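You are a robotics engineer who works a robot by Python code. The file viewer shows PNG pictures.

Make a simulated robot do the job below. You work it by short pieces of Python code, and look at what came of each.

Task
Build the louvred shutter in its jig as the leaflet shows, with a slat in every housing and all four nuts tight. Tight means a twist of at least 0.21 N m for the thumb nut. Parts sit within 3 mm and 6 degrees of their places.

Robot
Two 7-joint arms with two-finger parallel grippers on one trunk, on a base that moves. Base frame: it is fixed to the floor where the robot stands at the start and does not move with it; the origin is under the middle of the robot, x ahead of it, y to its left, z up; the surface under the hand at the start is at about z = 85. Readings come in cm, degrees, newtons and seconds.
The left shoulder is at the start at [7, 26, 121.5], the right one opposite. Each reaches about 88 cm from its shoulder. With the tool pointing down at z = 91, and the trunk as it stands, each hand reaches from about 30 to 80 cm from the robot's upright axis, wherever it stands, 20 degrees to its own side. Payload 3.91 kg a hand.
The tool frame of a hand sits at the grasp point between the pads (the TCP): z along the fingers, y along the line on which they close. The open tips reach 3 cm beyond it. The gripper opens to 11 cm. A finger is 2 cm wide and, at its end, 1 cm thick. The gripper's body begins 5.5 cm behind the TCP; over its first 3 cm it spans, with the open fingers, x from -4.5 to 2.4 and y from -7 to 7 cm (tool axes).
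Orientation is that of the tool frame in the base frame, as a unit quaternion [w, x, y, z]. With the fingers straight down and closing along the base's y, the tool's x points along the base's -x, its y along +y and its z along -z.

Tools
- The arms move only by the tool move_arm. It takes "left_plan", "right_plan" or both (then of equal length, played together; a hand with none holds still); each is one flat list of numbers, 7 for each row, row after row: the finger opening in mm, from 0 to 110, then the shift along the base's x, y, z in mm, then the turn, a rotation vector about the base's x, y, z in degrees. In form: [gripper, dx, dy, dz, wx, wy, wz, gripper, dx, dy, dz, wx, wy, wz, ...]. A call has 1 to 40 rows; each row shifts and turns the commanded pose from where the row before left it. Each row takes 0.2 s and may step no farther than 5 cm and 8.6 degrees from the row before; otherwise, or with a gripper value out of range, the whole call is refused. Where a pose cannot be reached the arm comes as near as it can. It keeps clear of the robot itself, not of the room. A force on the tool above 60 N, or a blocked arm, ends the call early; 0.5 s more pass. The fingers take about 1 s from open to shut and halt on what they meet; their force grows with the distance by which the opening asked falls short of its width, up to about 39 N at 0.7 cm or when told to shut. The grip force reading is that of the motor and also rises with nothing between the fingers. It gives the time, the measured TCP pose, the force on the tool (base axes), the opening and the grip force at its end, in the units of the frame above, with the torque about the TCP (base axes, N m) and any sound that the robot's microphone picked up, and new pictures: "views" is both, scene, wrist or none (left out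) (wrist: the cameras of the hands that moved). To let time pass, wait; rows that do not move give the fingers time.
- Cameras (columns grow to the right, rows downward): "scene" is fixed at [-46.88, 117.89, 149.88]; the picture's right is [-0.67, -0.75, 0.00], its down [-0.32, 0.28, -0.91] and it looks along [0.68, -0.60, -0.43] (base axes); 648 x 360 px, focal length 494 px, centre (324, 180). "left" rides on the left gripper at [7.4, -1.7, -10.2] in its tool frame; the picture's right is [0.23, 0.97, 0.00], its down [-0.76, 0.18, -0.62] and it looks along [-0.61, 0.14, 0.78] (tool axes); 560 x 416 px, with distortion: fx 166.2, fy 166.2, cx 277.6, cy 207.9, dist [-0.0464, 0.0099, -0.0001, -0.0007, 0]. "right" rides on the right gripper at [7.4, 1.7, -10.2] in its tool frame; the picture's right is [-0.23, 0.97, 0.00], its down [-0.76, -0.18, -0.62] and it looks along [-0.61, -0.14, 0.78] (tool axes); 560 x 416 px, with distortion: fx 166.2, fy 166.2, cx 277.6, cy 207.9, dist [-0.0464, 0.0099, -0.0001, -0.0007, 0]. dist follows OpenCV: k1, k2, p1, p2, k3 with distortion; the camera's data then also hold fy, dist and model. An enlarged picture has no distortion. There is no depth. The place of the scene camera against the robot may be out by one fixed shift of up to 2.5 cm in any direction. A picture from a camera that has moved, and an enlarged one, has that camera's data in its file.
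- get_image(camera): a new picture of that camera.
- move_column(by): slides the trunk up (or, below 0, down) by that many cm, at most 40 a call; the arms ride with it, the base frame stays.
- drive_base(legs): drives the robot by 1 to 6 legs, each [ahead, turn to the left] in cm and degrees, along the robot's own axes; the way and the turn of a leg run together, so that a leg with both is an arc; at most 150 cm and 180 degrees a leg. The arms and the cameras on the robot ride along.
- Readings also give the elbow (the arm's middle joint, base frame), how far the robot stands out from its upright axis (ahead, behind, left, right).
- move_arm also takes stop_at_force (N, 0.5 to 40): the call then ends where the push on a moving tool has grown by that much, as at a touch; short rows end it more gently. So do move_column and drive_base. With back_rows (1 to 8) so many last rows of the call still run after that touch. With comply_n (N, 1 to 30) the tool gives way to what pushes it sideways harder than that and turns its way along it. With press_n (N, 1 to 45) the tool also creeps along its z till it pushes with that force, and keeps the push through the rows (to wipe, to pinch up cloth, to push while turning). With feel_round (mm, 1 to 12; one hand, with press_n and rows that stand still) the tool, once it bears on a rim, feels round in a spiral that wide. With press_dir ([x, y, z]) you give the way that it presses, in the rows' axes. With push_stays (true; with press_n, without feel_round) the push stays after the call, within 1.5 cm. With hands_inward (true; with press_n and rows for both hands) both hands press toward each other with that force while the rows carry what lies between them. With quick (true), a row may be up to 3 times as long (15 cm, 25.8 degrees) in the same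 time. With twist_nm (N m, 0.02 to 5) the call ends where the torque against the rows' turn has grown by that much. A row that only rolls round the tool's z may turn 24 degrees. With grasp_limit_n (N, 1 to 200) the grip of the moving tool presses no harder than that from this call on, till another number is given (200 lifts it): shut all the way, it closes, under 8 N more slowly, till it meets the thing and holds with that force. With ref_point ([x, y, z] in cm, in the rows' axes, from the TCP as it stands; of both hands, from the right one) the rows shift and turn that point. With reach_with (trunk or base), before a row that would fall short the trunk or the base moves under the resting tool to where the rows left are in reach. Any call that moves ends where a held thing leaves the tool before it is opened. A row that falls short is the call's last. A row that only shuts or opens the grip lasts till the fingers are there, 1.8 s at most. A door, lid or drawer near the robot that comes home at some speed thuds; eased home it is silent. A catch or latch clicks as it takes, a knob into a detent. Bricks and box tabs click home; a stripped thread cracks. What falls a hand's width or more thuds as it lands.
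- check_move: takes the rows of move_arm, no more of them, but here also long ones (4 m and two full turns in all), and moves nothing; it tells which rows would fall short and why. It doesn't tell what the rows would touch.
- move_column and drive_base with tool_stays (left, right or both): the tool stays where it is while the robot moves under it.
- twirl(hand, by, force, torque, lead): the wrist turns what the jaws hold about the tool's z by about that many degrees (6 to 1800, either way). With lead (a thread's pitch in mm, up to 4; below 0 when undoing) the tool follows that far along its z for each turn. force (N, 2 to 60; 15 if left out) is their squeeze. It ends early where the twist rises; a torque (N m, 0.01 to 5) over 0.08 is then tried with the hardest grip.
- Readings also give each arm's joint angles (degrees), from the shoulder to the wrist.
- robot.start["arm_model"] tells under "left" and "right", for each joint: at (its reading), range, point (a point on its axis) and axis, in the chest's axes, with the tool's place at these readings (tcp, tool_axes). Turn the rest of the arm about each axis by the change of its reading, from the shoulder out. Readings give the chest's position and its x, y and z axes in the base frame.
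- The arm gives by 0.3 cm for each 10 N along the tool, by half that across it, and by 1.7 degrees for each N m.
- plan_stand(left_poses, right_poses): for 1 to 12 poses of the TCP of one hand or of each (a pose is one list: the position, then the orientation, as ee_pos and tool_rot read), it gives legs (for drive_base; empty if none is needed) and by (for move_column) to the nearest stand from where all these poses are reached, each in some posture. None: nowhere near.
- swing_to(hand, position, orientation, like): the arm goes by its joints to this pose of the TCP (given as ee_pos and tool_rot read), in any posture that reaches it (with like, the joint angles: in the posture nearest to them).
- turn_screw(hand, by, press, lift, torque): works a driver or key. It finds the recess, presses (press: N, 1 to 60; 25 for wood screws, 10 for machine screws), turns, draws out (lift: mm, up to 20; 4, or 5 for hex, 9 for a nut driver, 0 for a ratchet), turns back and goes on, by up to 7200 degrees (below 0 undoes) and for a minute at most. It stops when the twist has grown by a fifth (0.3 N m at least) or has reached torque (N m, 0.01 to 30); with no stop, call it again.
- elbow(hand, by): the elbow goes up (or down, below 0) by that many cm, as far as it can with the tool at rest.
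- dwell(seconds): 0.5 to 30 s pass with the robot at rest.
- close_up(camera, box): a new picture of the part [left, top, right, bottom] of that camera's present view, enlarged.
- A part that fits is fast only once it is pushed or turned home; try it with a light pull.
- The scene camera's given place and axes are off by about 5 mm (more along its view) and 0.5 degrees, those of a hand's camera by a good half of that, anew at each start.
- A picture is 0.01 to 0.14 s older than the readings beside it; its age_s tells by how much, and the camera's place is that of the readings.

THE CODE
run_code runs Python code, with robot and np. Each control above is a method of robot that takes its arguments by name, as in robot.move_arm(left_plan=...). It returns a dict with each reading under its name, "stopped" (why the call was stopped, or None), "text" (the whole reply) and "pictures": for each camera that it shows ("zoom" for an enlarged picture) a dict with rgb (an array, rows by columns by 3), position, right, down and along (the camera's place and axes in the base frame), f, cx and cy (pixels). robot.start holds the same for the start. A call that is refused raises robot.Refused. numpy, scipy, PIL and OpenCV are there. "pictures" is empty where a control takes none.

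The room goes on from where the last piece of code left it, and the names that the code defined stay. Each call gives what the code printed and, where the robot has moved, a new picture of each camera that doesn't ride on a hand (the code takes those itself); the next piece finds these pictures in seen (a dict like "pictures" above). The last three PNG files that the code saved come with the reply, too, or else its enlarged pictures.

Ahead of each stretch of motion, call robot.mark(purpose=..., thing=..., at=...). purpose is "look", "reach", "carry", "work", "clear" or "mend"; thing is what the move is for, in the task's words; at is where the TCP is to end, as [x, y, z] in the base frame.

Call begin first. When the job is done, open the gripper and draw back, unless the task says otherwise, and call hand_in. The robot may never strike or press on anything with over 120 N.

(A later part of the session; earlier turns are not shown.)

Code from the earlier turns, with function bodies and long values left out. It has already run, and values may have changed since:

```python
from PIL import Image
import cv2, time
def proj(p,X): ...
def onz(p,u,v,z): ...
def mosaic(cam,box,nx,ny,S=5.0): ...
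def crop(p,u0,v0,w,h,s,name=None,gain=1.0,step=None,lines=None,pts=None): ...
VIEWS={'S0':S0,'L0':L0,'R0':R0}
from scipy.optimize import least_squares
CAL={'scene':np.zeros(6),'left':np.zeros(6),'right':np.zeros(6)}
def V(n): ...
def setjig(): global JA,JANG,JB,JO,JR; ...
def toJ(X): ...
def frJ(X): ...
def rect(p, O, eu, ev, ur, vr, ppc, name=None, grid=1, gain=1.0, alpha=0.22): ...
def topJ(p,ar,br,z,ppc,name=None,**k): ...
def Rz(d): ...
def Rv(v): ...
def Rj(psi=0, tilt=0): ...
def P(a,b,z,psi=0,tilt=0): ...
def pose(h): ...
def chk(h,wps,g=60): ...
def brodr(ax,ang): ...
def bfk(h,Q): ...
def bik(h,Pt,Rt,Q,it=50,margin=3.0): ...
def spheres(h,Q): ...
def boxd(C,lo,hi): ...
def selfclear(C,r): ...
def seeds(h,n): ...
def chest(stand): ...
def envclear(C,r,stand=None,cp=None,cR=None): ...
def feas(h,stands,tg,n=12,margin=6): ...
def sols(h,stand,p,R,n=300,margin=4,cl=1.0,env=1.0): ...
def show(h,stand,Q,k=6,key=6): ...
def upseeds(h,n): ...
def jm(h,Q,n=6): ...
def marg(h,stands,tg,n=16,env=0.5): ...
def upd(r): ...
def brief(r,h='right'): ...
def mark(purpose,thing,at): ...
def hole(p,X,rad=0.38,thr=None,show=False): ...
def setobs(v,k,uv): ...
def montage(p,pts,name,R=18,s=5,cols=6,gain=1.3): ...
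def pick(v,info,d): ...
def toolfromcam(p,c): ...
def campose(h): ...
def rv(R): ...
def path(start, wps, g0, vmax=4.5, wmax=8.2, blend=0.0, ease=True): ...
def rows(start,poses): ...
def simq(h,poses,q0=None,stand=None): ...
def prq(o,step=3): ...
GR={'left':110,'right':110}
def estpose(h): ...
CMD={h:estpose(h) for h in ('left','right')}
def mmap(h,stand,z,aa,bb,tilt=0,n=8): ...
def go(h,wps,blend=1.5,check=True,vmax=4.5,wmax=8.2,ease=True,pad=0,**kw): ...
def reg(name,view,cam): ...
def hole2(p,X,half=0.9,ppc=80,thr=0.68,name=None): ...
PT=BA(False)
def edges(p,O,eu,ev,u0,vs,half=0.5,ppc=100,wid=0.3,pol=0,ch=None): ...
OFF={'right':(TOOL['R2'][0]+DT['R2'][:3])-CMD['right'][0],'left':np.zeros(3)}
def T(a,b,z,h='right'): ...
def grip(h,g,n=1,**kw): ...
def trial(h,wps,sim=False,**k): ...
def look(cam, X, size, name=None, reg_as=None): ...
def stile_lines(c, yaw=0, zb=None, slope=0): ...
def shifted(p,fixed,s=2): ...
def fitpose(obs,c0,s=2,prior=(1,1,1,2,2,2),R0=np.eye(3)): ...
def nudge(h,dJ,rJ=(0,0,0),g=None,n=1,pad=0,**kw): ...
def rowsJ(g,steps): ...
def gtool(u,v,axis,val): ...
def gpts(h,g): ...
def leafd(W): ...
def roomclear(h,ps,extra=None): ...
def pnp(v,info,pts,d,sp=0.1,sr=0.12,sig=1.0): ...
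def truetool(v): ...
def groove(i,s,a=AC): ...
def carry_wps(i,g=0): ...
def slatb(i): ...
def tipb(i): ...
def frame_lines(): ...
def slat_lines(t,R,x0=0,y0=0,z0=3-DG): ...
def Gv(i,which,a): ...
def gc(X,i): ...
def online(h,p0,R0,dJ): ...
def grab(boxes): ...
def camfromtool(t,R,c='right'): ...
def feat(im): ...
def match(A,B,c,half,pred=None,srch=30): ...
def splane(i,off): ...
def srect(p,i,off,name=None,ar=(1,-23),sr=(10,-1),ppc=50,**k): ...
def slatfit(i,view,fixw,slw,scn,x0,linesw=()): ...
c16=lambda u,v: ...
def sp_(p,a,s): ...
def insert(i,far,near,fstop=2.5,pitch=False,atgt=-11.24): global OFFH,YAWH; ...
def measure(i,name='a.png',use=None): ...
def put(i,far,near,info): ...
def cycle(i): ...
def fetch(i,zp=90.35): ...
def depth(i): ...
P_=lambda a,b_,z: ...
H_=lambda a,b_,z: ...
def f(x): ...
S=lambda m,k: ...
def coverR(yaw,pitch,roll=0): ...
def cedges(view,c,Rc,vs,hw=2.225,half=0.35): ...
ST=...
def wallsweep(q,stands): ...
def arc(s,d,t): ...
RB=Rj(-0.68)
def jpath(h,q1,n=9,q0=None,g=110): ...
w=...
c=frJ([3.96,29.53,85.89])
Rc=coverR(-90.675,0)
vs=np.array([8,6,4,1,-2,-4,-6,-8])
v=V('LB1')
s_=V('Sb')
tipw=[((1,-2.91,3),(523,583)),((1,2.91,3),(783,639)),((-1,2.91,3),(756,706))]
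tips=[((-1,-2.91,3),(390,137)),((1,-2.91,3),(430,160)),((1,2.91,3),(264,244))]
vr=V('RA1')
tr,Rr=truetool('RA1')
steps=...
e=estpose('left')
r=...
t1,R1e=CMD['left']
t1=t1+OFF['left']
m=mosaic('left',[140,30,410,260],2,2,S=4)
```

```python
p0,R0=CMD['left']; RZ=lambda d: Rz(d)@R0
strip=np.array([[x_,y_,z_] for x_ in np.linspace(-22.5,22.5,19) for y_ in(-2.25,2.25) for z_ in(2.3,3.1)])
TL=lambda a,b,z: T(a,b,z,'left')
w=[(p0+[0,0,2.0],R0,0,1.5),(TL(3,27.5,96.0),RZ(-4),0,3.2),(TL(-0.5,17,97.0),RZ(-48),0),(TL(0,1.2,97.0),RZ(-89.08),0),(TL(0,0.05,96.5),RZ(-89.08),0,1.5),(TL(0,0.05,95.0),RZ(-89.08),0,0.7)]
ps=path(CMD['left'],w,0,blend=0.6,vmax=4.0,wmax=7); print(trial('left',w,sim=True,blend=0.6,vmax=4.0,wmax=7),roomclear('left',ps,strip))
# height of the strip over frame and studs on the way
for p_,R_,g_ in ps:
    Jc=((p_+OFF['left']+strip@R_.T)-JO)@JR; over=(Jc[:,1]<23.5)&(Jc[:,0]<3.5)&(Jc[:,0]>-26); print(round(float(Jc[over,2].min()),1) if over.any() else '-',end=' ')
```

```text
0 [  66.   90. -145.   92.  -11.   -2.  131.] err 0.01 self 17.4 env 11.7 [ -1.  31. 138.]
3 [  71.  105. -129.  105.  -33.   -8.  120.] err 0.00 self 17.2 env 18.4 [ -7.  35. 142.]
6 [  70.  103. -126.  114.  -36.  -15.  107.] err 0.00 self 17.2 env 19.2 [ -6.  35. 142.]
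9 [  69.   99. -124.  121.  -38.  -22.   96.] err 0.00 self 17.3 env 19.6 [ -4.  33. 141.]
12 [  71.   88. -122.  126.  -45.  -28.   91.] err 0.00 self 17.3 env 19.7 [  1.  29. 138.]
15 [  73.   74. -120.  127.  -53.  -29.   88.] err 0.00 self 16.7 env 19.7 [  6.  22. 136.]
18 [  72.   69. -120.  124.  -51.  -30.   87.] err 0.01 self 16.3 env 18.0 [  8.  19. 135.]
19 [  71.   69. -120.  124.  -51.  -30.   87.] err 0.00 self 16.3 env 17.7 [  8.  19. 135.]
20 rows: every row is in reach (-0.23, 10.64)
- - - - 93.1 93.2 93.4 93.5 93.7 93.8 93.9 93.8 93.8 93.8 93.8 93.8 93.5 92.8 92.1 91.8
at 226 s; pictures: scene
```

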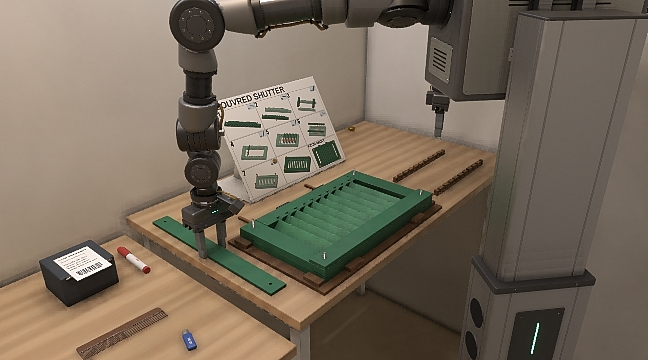

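```python
w=[(p0+[0,0,2.0],R0,0,1.5),(TL(1.5,29.0,96.0),RZ(-4),0,3.2),(TL(-4.5,23,97.0),RZ(-42),0),(TL(-2.2,9,97.0),RZ(-78),0),(TL(0,0.8,97.0),RZ(-89.08),0),(TL(0,0.05,96.5),RZ(-89.08),0,1.5),(TL(0,0.05,95.05),RZ(-89.08),0,0.7)]
ps=path(CMD['left'],w,0,blend=0.6,vmax=4.0,wmax=7); rc=roomclear('left',ps,strip); print(trial('left',w,blend=0.6,vmax=4.0,wmax=7),rc)
lo=[]
for p_,R_,g_ in ps:
    Jc=((p_+OFF['left']+strip@R_.T)-JO)@JR; over=(Jc[:,1]<23.5)&(Jc[:,0]<3.5)&(Jc[:,0]>-26); lo.append(round(float(Jc[over,2].min()),1) if over.any() else 99)
print(lo)
if rc[0]>3 and min(lo[:-3])>92.4:
    mark('carry','cover strip',frJ([0,0,92.5]))
    r=go('left',w,blend=0.6,vmax=4.0,wmax=7)
    e=estpose('left'); print(toJ(e[0]+OFF['left']).round(2),(rv(e[1]@Rj(-90).T)@JR).round(2),'cmd-est',((CMD['left'][0]-e[0])@JR).round(2),(rv(CMD['left'][1]@e[1].T)@JR).round(2))
    ims=[]
    for k in('FL','FR'):
        z=look('scene',frJ(ST[k]),54,reg_as='S'+k); ims.append(crop(z,0,0,648,360,1,gain=1.4))
        X=frJ(ST[k]+[0,0,1.15]); a_=hole2(V('S'+k),X,half=0.9); print(k,None if a_ is None else (round(a_[1],2),(toJ(a_[2])-ST[k]).round(2)))
    Image.fromarray(np.hstack(ims)).save('z.png')
    m=mosaic('left',[140,30,410,260],2,2,S=4); reg('LB3',m,'left'); Image.fromarray(np.clip(m['rgb']*1.3,0,255).astype(np.uint8)).save('a.png')
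```

```text
20 rows: every row is in reach (4.43, 10.64)
[99, 99, 99, 99, 99, 93.3, 93.5, 93.7, 93.8, 93.9, 93.9, 93.9, 93.9, 93.8, 93.8, 93.8, 93.6, 92.9, 92.2, 91.8]
stopped: None | t 230.6 | J [-0.05  0.16 94.61] F [-0.6, 0.4, -0.9] T [-0.03, -0.01, -0.03] w 4.41 gf 38.9 q [59.6, 70.4, -106.4, 121.9, -53.3, -30.8, 84.3]
left joints allow a turn about the tool's z of: [250.0, -80.0]
[-0.09  0.01 95.02] [-0.46  0.15  0.46] cmd-est [0.09 0.04 0.03] [ 0.2  -0.13 -0.45]
FL (0.74, array([-0.38,  0.14,  1.15]))
FR (0.76, array([ 0.19, -0.07,  1.15]))
at 231 s; pictures: scene, z.png, a.png
```

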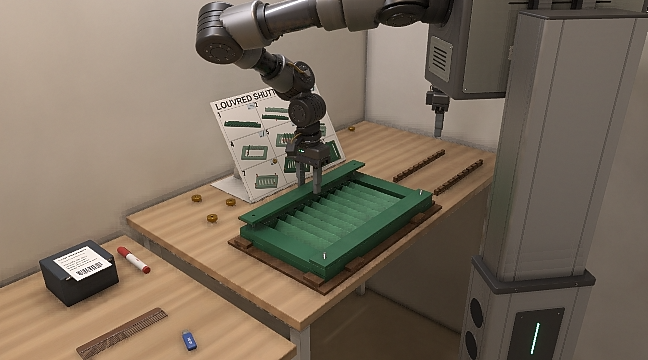

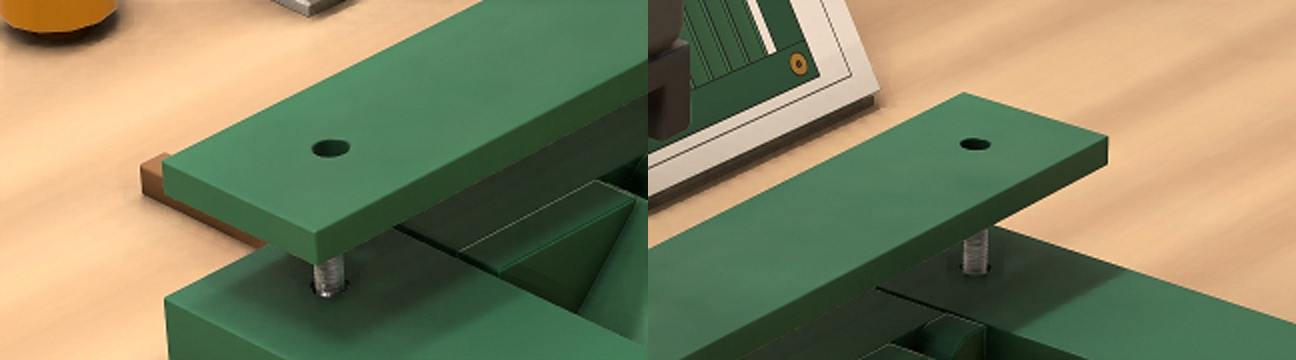

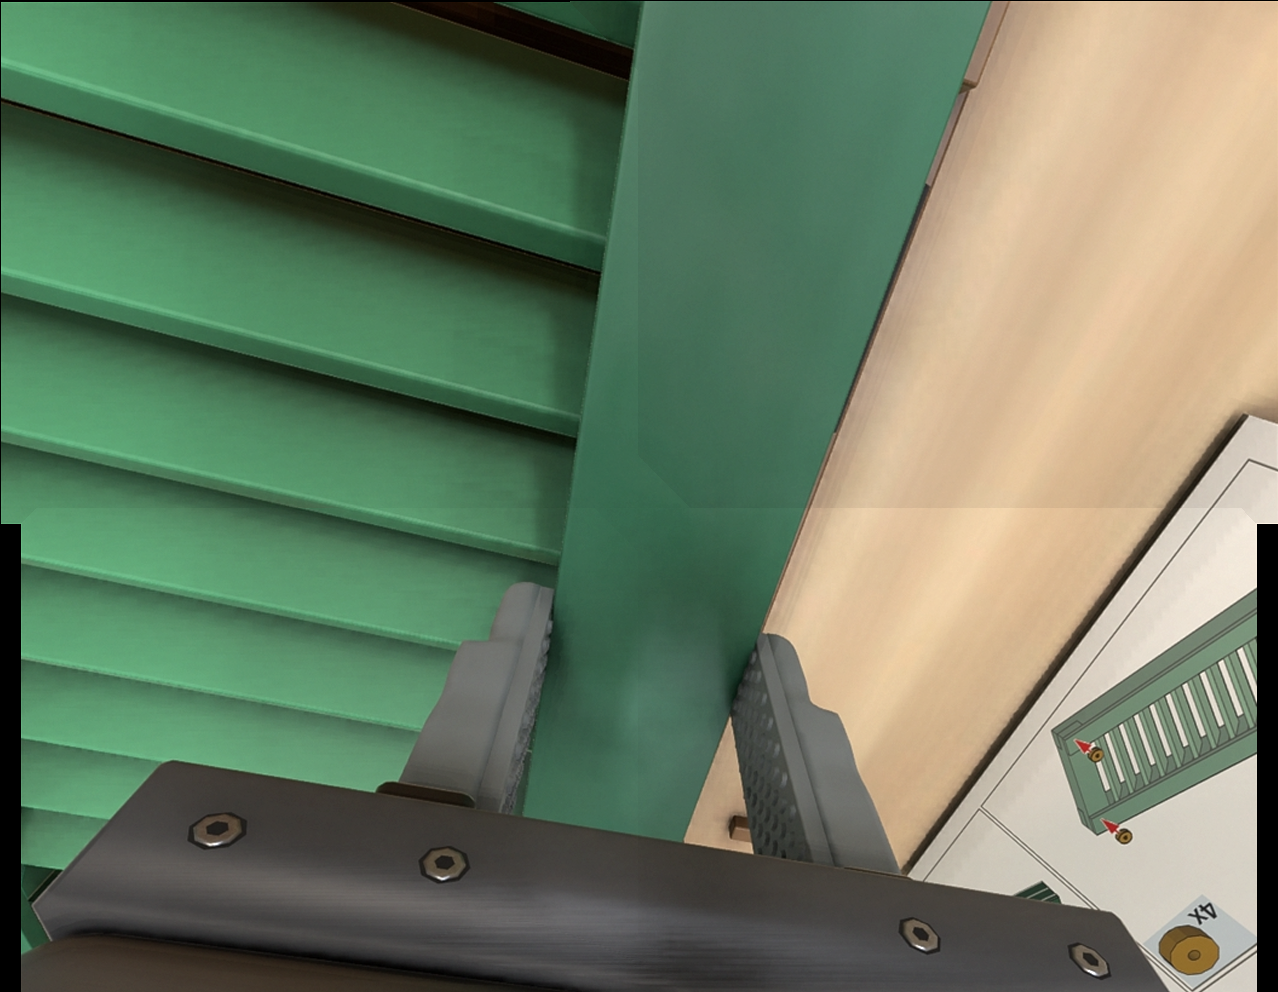

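```python
def holesB(zrel=None,pitch0=-0.26):
    e=estpose('left'); P=toJ(e[0]+OFF['left']); w_=rv(e[1]@Rj(-90).T)@JR; print('hand',P.round(2),w_.round(2))
    ims=[];o=[]
    for k,sg in(('FL',1),('FR',-1)):
        z=look('scene',frJ(ST[k]),54,reg_as='S'+k); ims.append(crop(z,0,0,648,360,1,gain=1.4))
        zr=(P[2]-95.02+1.15+sg*20*np.radians(w_[0]-pitch0)) if zrel is None else zrel
        a_=hole2(V('S'+k),frJ(ST[k]+[0,0,zr]),half=0.9); o.append(None if a_ is None else toJ(a_[2])-ST[k]); print(k,None if a_ is None else (round(a_[1],2),o[-1].round(2)))
    Image.fromarray(np.hstack(ims)).save('z.png'); return o
r=nudge('left',(0.07,-0.03,-0.1),(0.15,0,-0.45),n=1,pad=1)
holesB();
```

```text
stopped: None | t 231.2 | J [ 0.15  0.02 94.64] F [0.2, 0.1, -1.1] T [0.03, -0.01, 0.02] w 4.41 gf 38.3 q [59.6, 70.3, -106.3, 121.6, -53.3, -30.6, 83.7]
hand [ 0.05 -0.14 95.  ] [-0.53  0.11 -0.06]
FL (0.75, array([-0.05,  0.06,  1.04]))
FR (0.77, array([-0.08,  0.19,  1.23]))
at 231 s; pictures: scene, z.png
```

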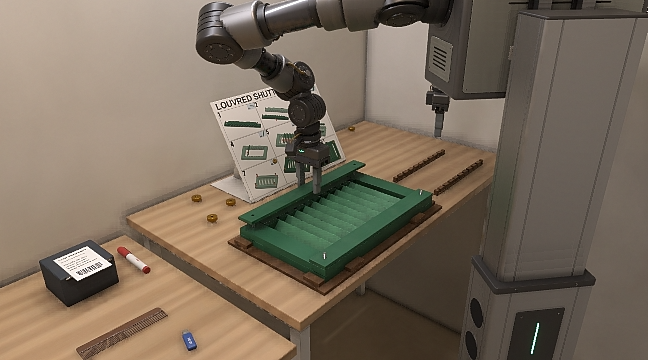

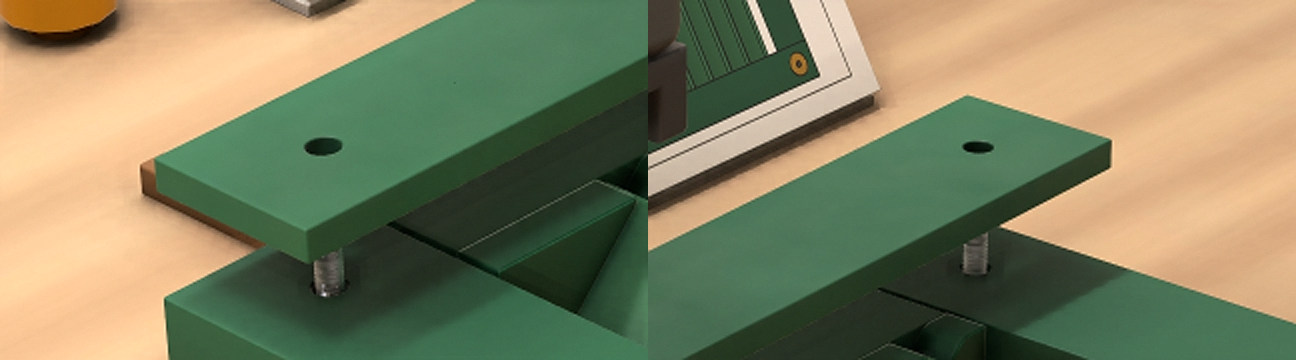

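```python
steps=[((0,0,-0.2),(0.1,0,0)),((0,0,-0.25),(0,0,0)),((0,0,-0.3),(0,0,0))]+[((0,0,-0.42),(0,0,0))]*3+[((0,0,-0.3),(0,0,0))]
r=upd(robot.move_arm(left_plan=rowsJ(0,steps),stop_at_force=3)); brief(r,'left'); CMD['left']=estpose('left')
holesB(0.8 if r['stopped'] else None);
```

```text
stopped: stopped in row 3 (left hand): the force on the tool changed by as much as was asked; the commanded pose now lies on the row's line, as far along as the tool got | t 232.4 | J [ 0.16  0.06 94.4 ] F [-0.1, 0.3, -0.3] T [0.01, 0.01, -0.01] w 4.41 gf 39.2 q [59.1, 70.1, -106.2, 121.2, -53.0, -30.7, 83.4]
hand [ 0.09 -0.13 94.68] [-0.49  0.13 -0.03]
FL (0.74, array([-0.01,  0.02,  0.8 ]))
FR (0.76, array([ 0.13, -0.07,  0.8 ]))
at 232 s; pictures: scene, z.png
```

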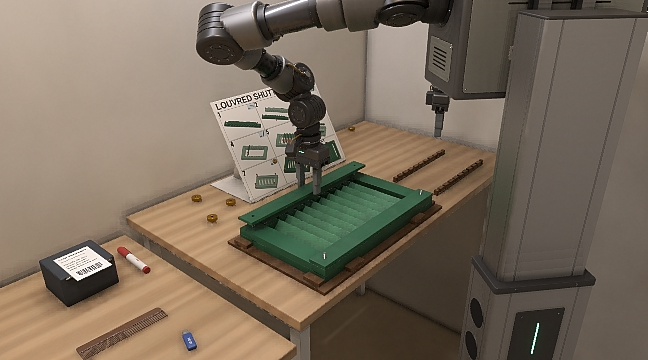

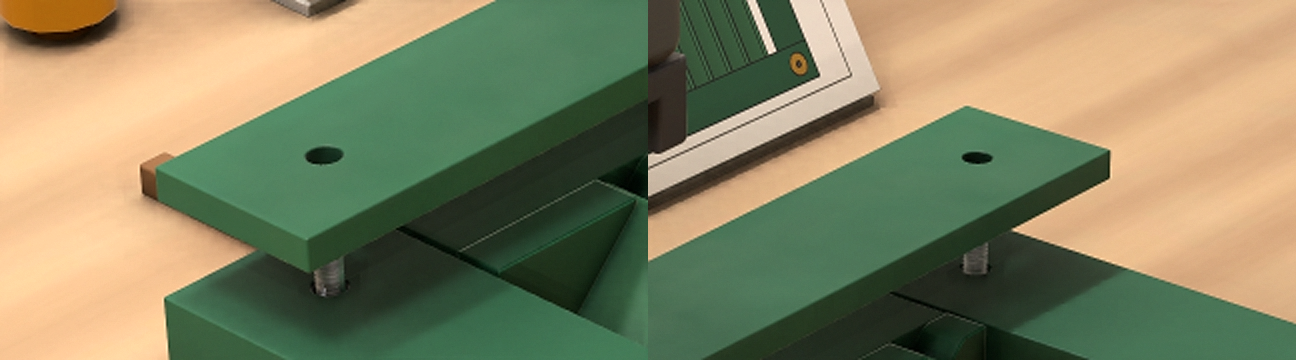

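```python
def studlat(view,X,zs):
    # sideways offset of the stud's axis (to the picture's right), from its two silhouette edges
    d=X-view['position']; d[2]=0; d/=np.linalg.norm(d); rgt=np.cross(d,[0,0,1.]); O=X*[1,1,0]
    l_=edges(view,O,rgt,np.array([0,0,1.]),-0.3,zs,half=0.22,wid=0.15,ch=(1,0,0),pol=1); r_=edges(view,O,rgt,np.array([0,0,1.]),0.3,zs,half=0.22,wid=0.15,ch=(1,0,0),pol=-1)
    return ((l_+r_)/2).round(3),(r_-l_).round(2),(rgt@JR).round(2)
for k in('FL','FR'): print(k,studlat(V('S'+k),frJ(ST[k]),[89.65,89.8,89.95]))
for k in('NL','NR'):
    look('scene',frJ(ST[k]),54,reg_as='S'+k); print(k,studlat(V('S'+k),frJ(ST[k]),[90.5,90.8,91.1]))
A=topJ(V('SA'),(-1,1),(-21,-19),91.49,200,gain=1.0,grid=0.5); B=topJ(V('SNL'),(-23.5,-21.5),(19,21),91.49,200,gain=1.0,grid=0.5); C_=topJ(V('SNR'),(-23.5,-21.5),(-21,-19),91.49,200,gain=1.0,grid=0.5)
Image.fromarray(np.hstack([A,B,C_])).save('a.png')
ims=[]
for k in('FL','FR'):
    uv=proj(V('S'+k),frJ(ST[k]-[0,0,0.7]))[0]; ims.append(crop(V('S'+k),uv[0]-75,uv[1]-100,150,200,4,gain=1.6,pts=[frJ(ST[k]+[0,0,0.8]),frJ(ST[k]*[1,1,0]+[0,0,89.37])]))
Image.fromarray(np.hstack(ims)).save('z.png')
```

```text
FL (array([-0.071,  0.059, -0.07 ]), array([0.59, 0.35, 0.62]), array([-0.65, -0.76,  0.  ]))
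FR (array([-0.029, -0.027,  0.074]), array([0.59, 0.59, 0.39]), array([-0.8, -0.6,  0. ]))
NL (array([ 0.04 ,  0.041, -0.017]), array([0.48, 0.47, 0.59]), array([-0.76, -0.65,  0.  ]))
NR (array([0.04 , 0.048, 0.041]), array([0.45, 0.46, 0.45]), array([-0.88, -0.47,  0.  ]))
at 232 s; pictures: a.png, z.png
```

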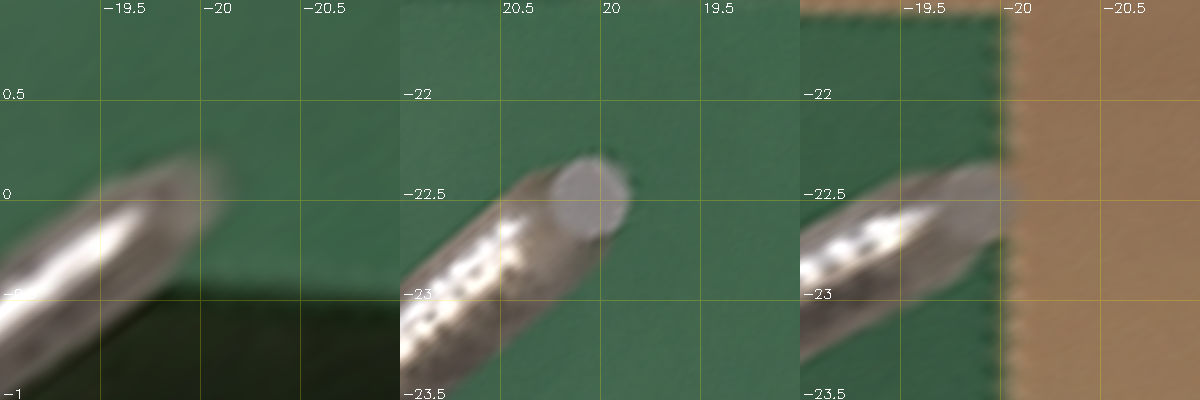

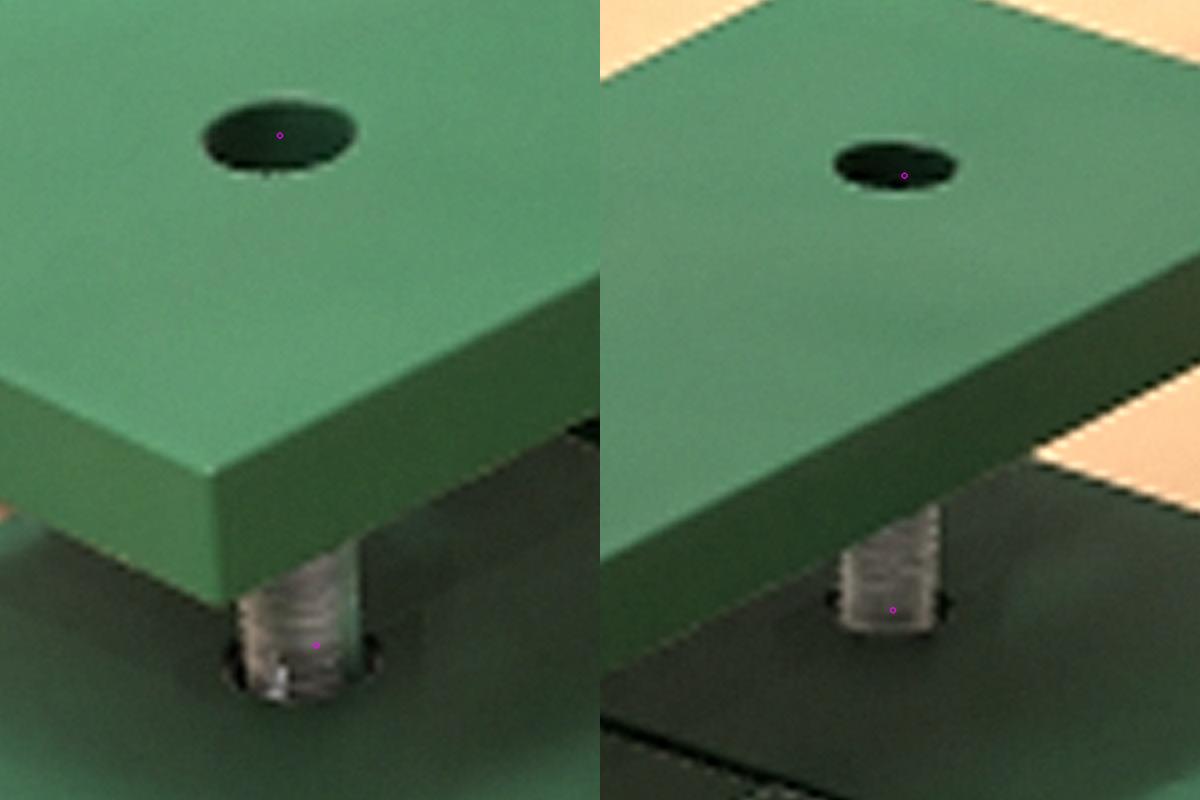

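```python
ST['FL']=np.array([0.045,20.02,91.49]); ST['FR']=np.array([0.05,-19.95,91.49]); ST['NL']=np.array([-22.48,20.05,91.49]); ST['NR']=np.array([-22.51,-19.89,91.49])
steps=[((-0.014,0.033,0),(0,0,0))]*3+[((0,0,0),(0,0,0))]*3
r=upd(robot.move_arm(left_plan=rowsJ(0,steps),press_n=3)); brief(r,'left'); CMD['left']=estpose('left')
holesB();
```

```text
stopped: None | t 233.8 | J [ 0.08  0.19 94.12] F [-1.8, -0.2, -0.6] T [0.04, 0.03, 0.12] w 4.41 gf 39.2 q [58.6, 69.7, -106.3, 120.6, -52.5, -30.8, 82.7]
hand [ 0.04  0.03 94.38] [-0.23  0.23 -0.33]
FL (0.74, array([-0.02,  0.02,  0.52]))
FR (0.76, array([-0.19,  0.1 ,  0.5 ]))
at 234 s; pictures: scene, z.png
```

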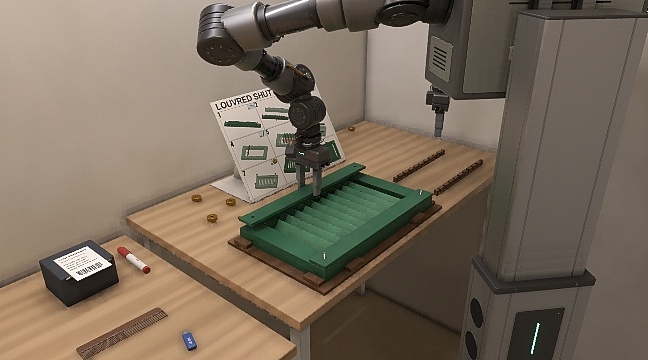

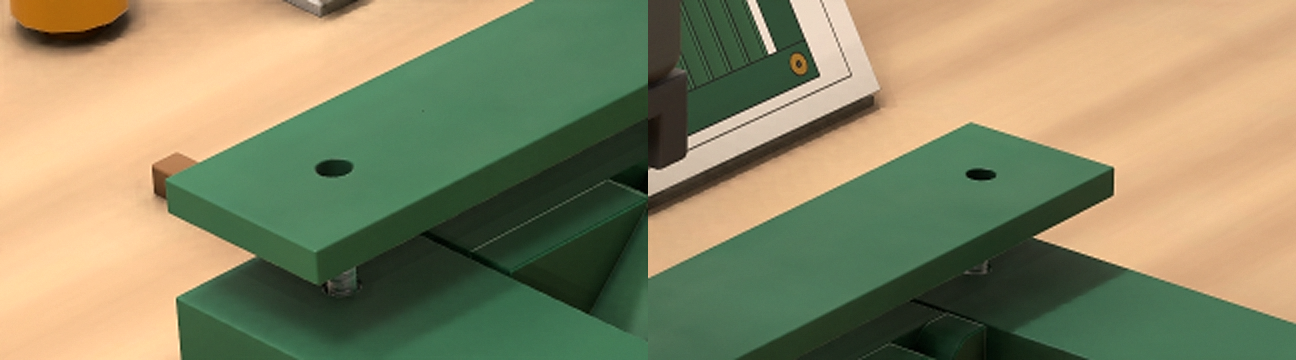

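```python
steps=[((0,0,-0.25),(0,0,0.1))]+[((0,0,-0.42),(0,0,0))]*3+[((0,0,-0.25),(0,0,0))]
r=upd(robot.move_arm(left_plan=rowsJ(0,steps),stop_at_force=4)); brief(r,'left'); CMD['left']=estpose('left'); print(toJ(CMD['left'][0]+OFF['left']).round(2))
ims=[]
for k in('FL','FR'):
    z=look('scene',frJ(ST[k]-[0,0,1]),54,reg_as='S'+k); ims.append(crop(z,0,0,648,360,1,gain=1.4))
Image.fromarray(np.hstack(ims)).save('z.png')
```

```text
stopped: None | t 235.2 | J [ 0.16  0.24 92.37] F [0.7, 0.0, 1.2] T [0.22, -0.07, 0.22] w 4.41 gf 38.9 q [56.2, 68.6, -106.5, 117.9, -49.2, -31.4, 80.3]
[ 0.01  0.02 92.69]
at 235 s; pictures: scene, z.png
```

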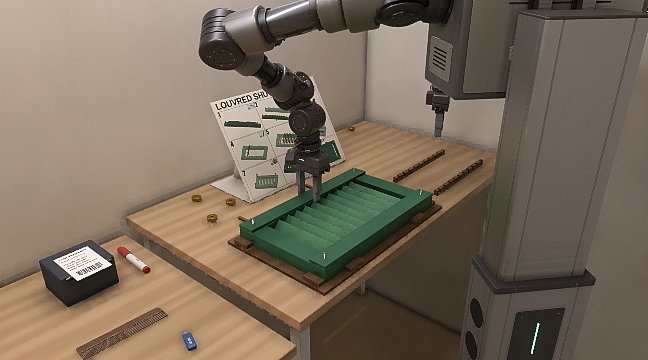

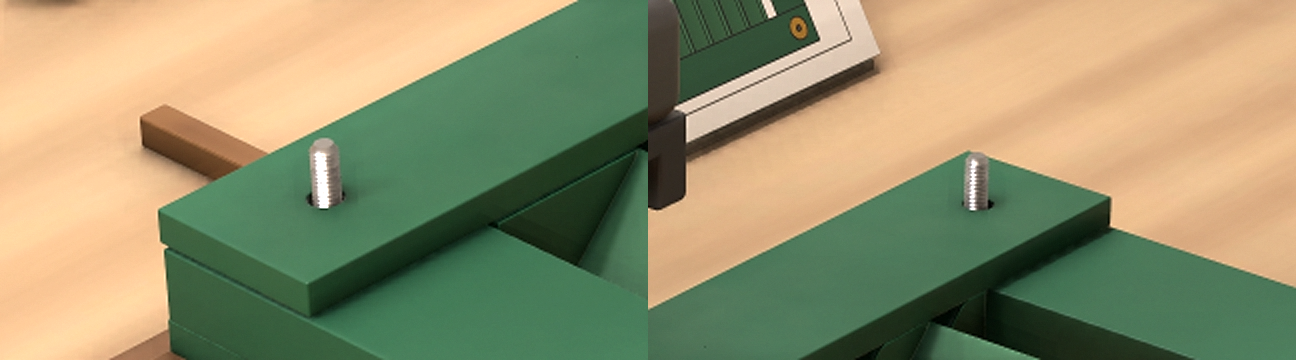

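```python
def nutfit(view,X,z=None):
    # 12-gon of the top face: centre, radius over flats, angle of a flat's normal (J, mod 30)
    X=np.array(X,float); ppc=80; im=rect(view,X,JA,JB,(-2,2),(-2,2),ppc,grid=0).astype(np.float32); im=cv2.GaussianBlur(im,(0,0),1.0)
    ang=np.radians(np.arange(0,360,2.)); rr=np.arange(1.15,1.75,0.0125)
    px=((2+np.outer(np.cos(ang),rr))*ppc).astype(np.float32); py=((2+np.outer(np.sin(ang),rr))*ppc).astype(np.float32)
    pol=cv2.remap(im,px,py,cv2.INTER_LINEAR); g=np.linalg.norm(np.gradient(pol,axis=1),axis=2); re=rr[g.argmax(1)]
    P=np.c_[re*np.cos(ang),re*np.sin(ang)]; best=None
    d=(X-view['position'])@JR; away=(P@d[:2])/np.linalg.norm(d[:2])/re>-0.2
    for t0_ in(0,8,16,23):
        def f(x):
            D=P[away]-x[:2]; th=np.degrees(np.arctan2(D[:,1],D[:,0])); return (np.linalg.norm(D,axis=1)*np.cos(np.radians((th-x[3]+15)%30-15))-x[2])/0.015
        o=least_squares(f,[0,0,1.43,t0_],loss='cauchy')
        if best is None or o.cost<best.cost: best=o
    return (toJ(X)[:2]+best.x[:2]).round(2),round(best.x[2],3),round(best.x[3]%30,1),round(best.cost,1)
ims=[]
for k in('nut1','nut2','nut3','nut4'):
    X=np.array(PT[k]); look('scene',X,54,reg_as='S4'+k); print(k,nutfit(V('S4'+k),X),[nutfit(V(n_+k),X) for n_ in('L2','L3') if n_+k in VIEWS])
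    ims.append(rect(V('S4'+k),X,JB,JA,(2,-2),(2,-2),80,grid=0,gain=1.3))
Image.fromarray(np.hstack(ims)).save('a.png')
TL=lambda a,b,z: T(a,b,z,'left')
chain=[(TL(0,0,96),Rj(-90)),(TL(16,20.3,93),Rj(-75)),(TL(16,20.3,88.5),Rj(-75)),(TL(16,20.3,95),Rj(-75)),(TL(0,20,96),Rj(-75)),(TL(0,20,93.5),Rj(-75)),(TL(28.7,16,94),Rj(-60)),(TL(28.7,16,88.5),Rj(-60)),(TL(20,20,96),Rj(-60)),(TL(-22.5,20,96),Rj(-45)),(TL(-22.5,20,93.5),Rj(-45)),(TL(19.4,13,95),Rj(-90,-12)),(TL(19.4,11.8,88.5),Rj(-90,-12)),(TL(12,15,96),Rj(-90,-12)),(TL(-22.5,-20,96),Rj(-135)),(TL(-22.5,-20,93.5),Rj(-135))]
print(chk('left',chain,g=40)['text'])
prq(simq('left',path(CMD['left'],[(a_,b_,40) for a_,b_ in chain],40,vmax=5)),step=4)
```

```text
nut1 (array([16.02, 20.3 ]), 1.351, 20.8, 9.6) [(array([15.91, 20.28]), 1.354, 20.9, 5.2), (array([16.11, 20.45]), 1.292, 21.1, 3.5)]
nut2 (array([19.35, 11.28]), 1.355, 16.9, 13.7) [(array([19.26, 11.25]), 1.369, 17.2, 68.7)]
nut3 (array([28.65, 15.98]), 1.356, 15.5, 21.7) [(array([28.56, 15.96]), 1.353, 15.8, 11.1), (array([28.8 , 16.14]), 1.342, 15.7, 16.6)]
nut4 (array([ 31.8 , -60.13]), 1.356, 21.3, 75.5) []
every row is in reach
0 [  61.   71. -105.  124.  -57.  -31.   87.] err 0.00 self 16.4 env 17.8 [  7.  20. 133.]
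4 [  58.   85. -106.   98.  -43.   -9.   62.] err 0.00 self 17.2 env 12.7 [  2.  28. 137.]
8 [  59.   89. -106.   91.  -43.   -1.   58.] err 0.00 self 17.3 env 14.4 [  1.  29. 139.]
12 [  53.   93. -114.  110.  -30.  -16.   65.] err 0.00 self 17.4 env 16.2 [ -1.  31. 140.]
16 [  63.   77. -105.   70.  -48.    7.   65.] err 0.01 self 16.8 env 6.7 [  5.  23. 135.]
20 [  59.   77. -102.   67.  -48.    9.   66.] err 0.02 self 16.8 env 8.1 [  5.  23. 135.]
24 [  52.   97. -108.  111.  -35.  -13.   84.] err 0.00 self 17.4 env 18.7 [ -2.  32. 141.]
28 [  39.   93. -138.  133.   12.  -40.   74.] err 0.01 self 17.4 env 18.7 [ -2.  32. 140.]
32 [  46.   92. -138.  129.    6.  -36.   71.] err 0.00 self 17.4 env 16.5 [ -2.  32. 139.]
36 [  61.   92. -116.  107.  -29.   -8.   61.] err 0.00 self 17.4 env 17.0 [ -1.  31. 139.]
40 [  59.   75. -114.   75.  -26.   13.   47.] err 0.00 self 16.8 env 6.4 [  5.  23. 134.]
44 [  64.   88. -113.  115.  -36.  -13.   49.] err 0.00 self 17.3 env 17.7 [  1.  29. 138.]
48 [  65.   57. -116.  135.  -56.  -42.   81.] err 0.00 self 15.1 env 18.6 [  9.  12. 130.]
52 [  69.    6. -120.  130.  -79.  -36.  122.] err 0.01 self 6.8 env 18.7 [  1. -20. 126.]
53 [  66.    7. -121.  125.  -76.  -38.  116.] err 0.00 self 7.0 env 16.2 [  1. -18. 125.]
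at 235 s; pictures: scene, a.png
```

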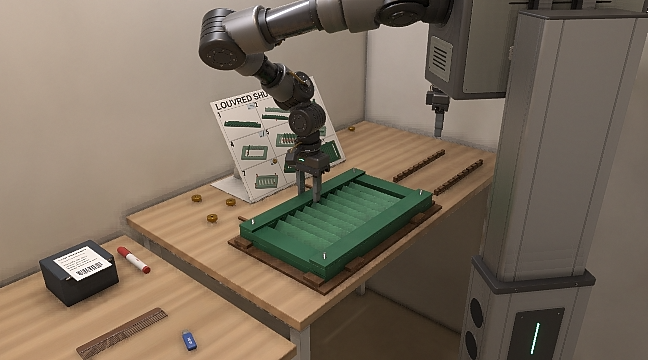

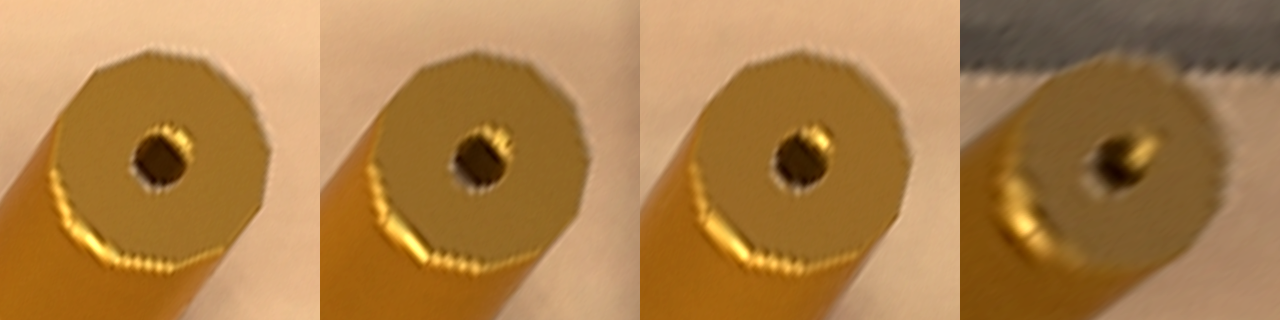

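```python
NUT={'nut1':(16.02,20.30,20.8),'nut2':(19.35,11.28,17.0),'nut3':(28.65,15.98,15.6),'nut4':(31.8,-60.13,21.3)}
mark('clear','cover strip',frJ([0,0,95.3]))
r=grip('left',54); CMD['left']=estpose('left')
RN=Rj(-69.2); a_,b_,_=NUT['nut1']
w=[(TL(0.1,0.1,95.0),Rj(-90),54,2.5),(TL(a_-1.2,b_-1.5,94.6),RN,42),(TL(a_,b_,93.2),RN,40,2.0),(TL(a_,b_,90.5),RN,40,1.3)]
rc=roomclear('left',path(CMD['left'],w,54,blend=0.6)); print(rc)
if rc[0]>2:
    mark('reach','thumb nut',frJ([a_,b_,88.55]))
    r=go('left',w,blend=0.6)
    e=estpose('left'); print(toJ(e[0]+OFF['left']).round(2),(rv(e[1]@RN.T)@JR).round(2),'cmd-est',((CMD['left'][0]-e[0])@JR).round(2))
    p=robot.close_up(camera='left',box=[222,128,342,217])['pictures']['zoom']; reg('LN',p,'left'); t1,R1e=truetool('LN')
    crop(V('LN'),0,0,560,416,2,'a.png',gain=1.2,pts=[frJ([a_,b_,86.5])-OFF['left'],t1+R1e[:,2]*(toJ(t1+OFF['left'])[2]-86.5)])
    z=look('scene',frJ([a_,b_,87.5]),54,reg_as='Sc'); t1=t1+OFF['left']; crop(V('Sc'),0,0,648,360,2,'z.png',gain=1.3,pts=[t1+R1e@np.array([sx_,sy_,3.0]) for sx_ in(-1,1) for sy_ in(-2.08,2.08)])
```

```text
stopped: None | t 236.2 | J [ 0.12  0.21 92.33] F [1.1, -0.5, 0.6] T [-0.03, 0.03, 0.02] w 5.4 gf 0.1 q [56.2, 68.5, -106.5, 117.9, -49.2, -31.4, 80.3]
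(5.72, 15.14)
stopped: None | t 239.2 | J [16.18 20.58 90.07] F [-0.3, -0.2, -0.1] T [-0.05, -0.02, -0.02] w 4.0 gf 0.0 q [53.8, 81.4, -108.6, 79.5, -35.6, 3.4, 63.2]
left joints allow a turn about the tool's z of: [240.0, -110.0]
[16.05 20.45 90.41] [0.23 0.07 0.06] cmd-est [-0.03 -0.15  0.09]
at 239 s; pictures: scene, a.png, z.png
```

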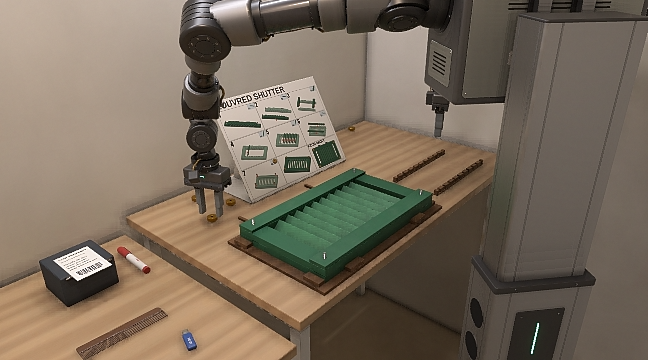

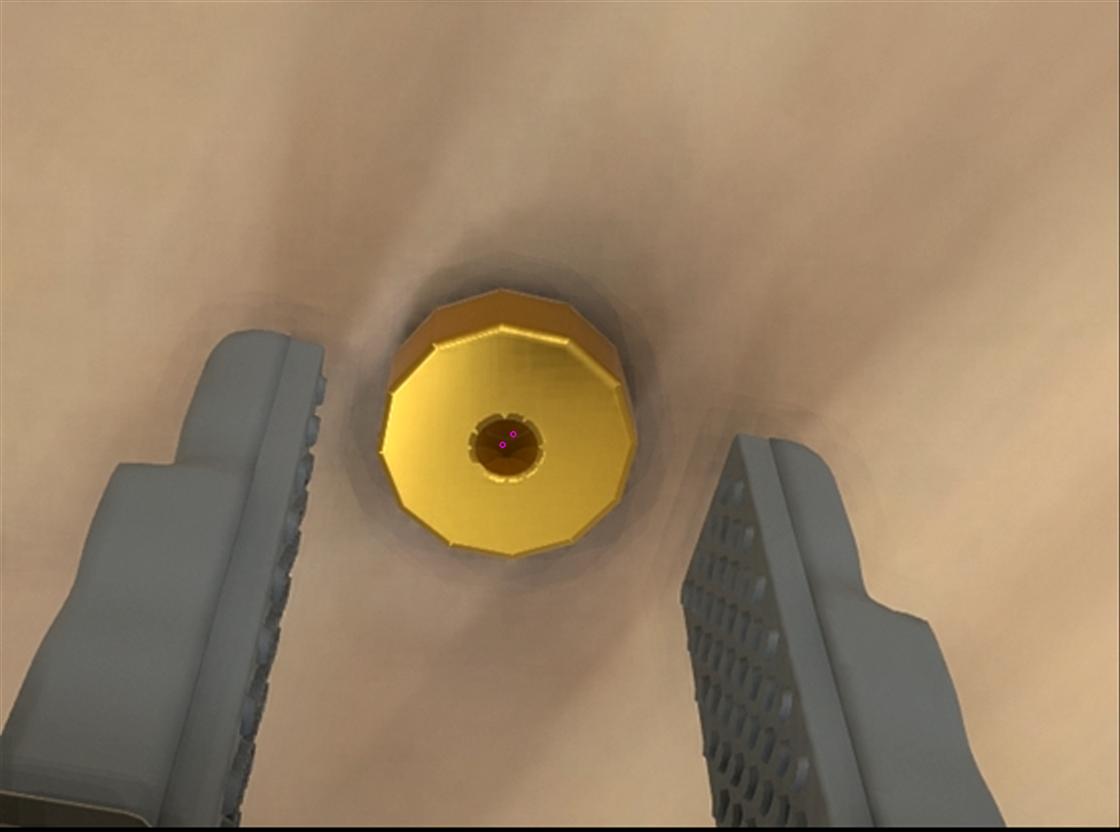

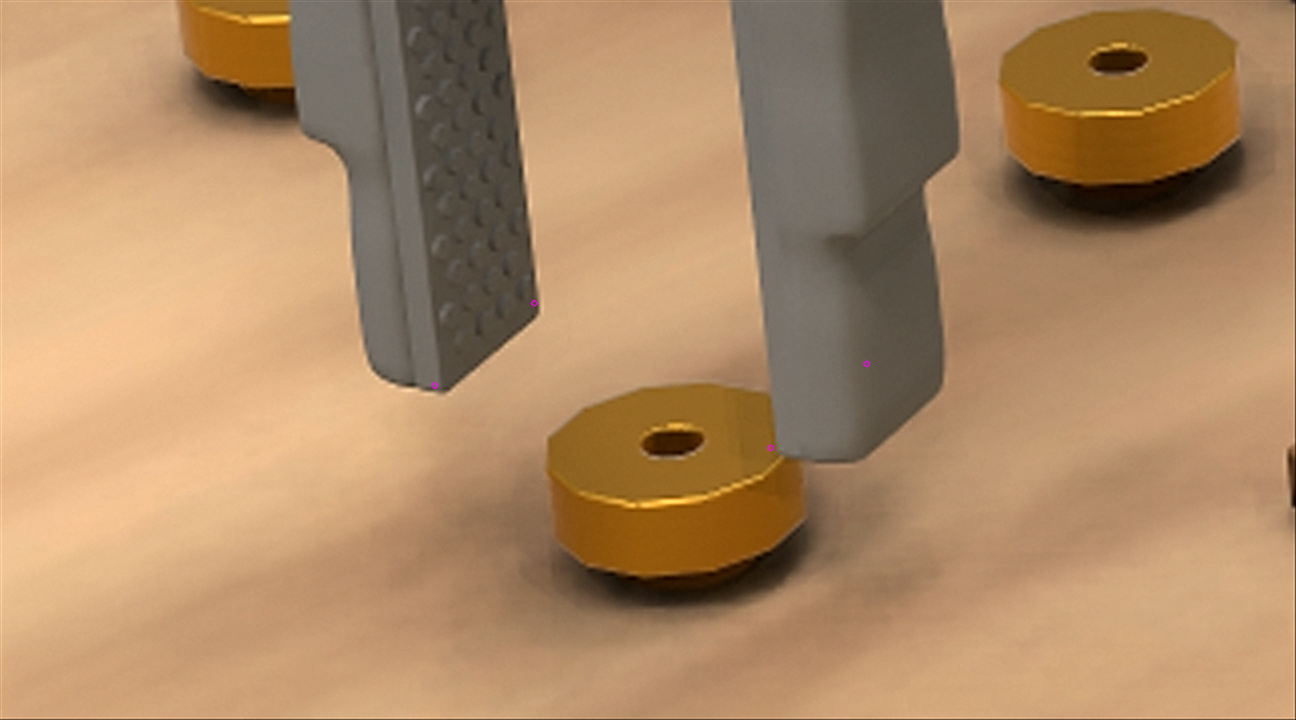

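```python
steps=[((0.0,-0.07,-0.5),(0,0,0)),((0,0,-0.6),(0,0,0)),((0,0,-0.45),(0,0,0)),((0,0,-0.25),(0,0,0))]
r=upd(robot.move_arm(left_plan=rowsJ(40,steps),stop_at_force=4)); brief(r,'left')
def nutinhand(h,name='a.png',ztop=None,view='LN'):
    box=[222,128,342,217] if h=='left' else [213,128,333,217]
    p=robot.close_up(camera=h,box=box)['pictures']['zoom']; reg(view,p,h); t1,R1e=truetool(view); v=V(view)
    best=None
    for zt in ([ztop] if ztop else [2.05]):
        X=t1+R1e[:,2]*zt; ppc=80; im=cv2.GaussianBlur(rect(v,X,R1e[:,0],R1e[:,1],(-2,2),(-2,2),ppc,grid=0).astype(np.float32),(0,0),1.0)
        g=im[...,1]; m=np.zeros(g.shape,np.uint8); cv2.circle(m,(160,160),60,1,-1); ring=np.median(g[(m>0)])
        n,lab,stt,cen=cv2.connectedComponentsWithStats(((g<ring*0.72)&(m>0)).astype(np.uint8)); i=1+np.argmax(stt[1:,4]) if n>1 else 0
        cn=max(cv2.findContours((lab==i).astype(np.uint8),cv2.RETR_EXTERNAL,cv2.CHAIN_APPROX_NONE)[0],key=len); M=cv2.moments(cv2.convexHull(cn))
        c=np.array([M['m10'],M['m01']])/M['m00']/ppc-2; print('bore in tool xy',c.round(2),'dia %.2f at z %.2f'%(2*np.sqrt(M['m00']/np.pi)/ppc,zt))
    crop(v,0,0,560,416,2,name,gain=1.2,pts=[X]); return c
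e=estpose('left'); zt=toJ(e[0]+OFF['left'])[2]-0.08-86.5; print(toJ(e[0]+OFF['left']).round(2))
c=nutinhand('left',ztop=zt)
if abs(c[0])<0.15 and r['stopped'] is None:
    r=grip('left',0); e=estpose('left'); CMD['left']=e; zt=toJ(e[0]+OFF['left'])[2]-0.08-86.5; print(toJ(e[0]+OFF['left']).round(2),(rv(e[1]@RN.T)@JR).round(2)); c=nutinhand('left',ztop=zt)
t1,R1e=e; t1=t1+OFF['left']
z=look('scene',frJ([a_,b_,87.0]),54,reg_as='Sc'); crop(V('Sc'),0,0,648,360,2,'z.png',gain=1.3,pts=[t1+R1e@np.array([sx_,sy_,3.0]) for sx_ in(-1,1) for sy_ in(-1.42,1.42)]);
```

```text
stopped: None | t 240.4 | J [16.17 20.29 88.35] F [-0.4, 0.4, -0.1] T [-0.02, -0.01, -0.02] w 4.0 gf 0.1 q [51.4, 79.0, -109.1, 76.6, -32.8, 4.4, 63.7]
[16.05 20.15 88.65]
bore in tool xy [-0.06 -0.01] dia 0.67 at z 2.07
stopped: None | t 241.2 | J [16.16 20.36 88.32] F [0.0, -0.6, 0.9] T [-0.01, 0.01, 0.01] w 2.7 gf 39.0 q [51.4, 79.0, -109.0, 76.8, -33.0, 4.3, 63.7]
[16.04 20.22 88.63] [0.2  0.18 0.02]
bore in tool xy [ 0.02 -0.01] dia 0.70 at z 2.05
at 241 s; pictures: scene, a.png, z.png
```

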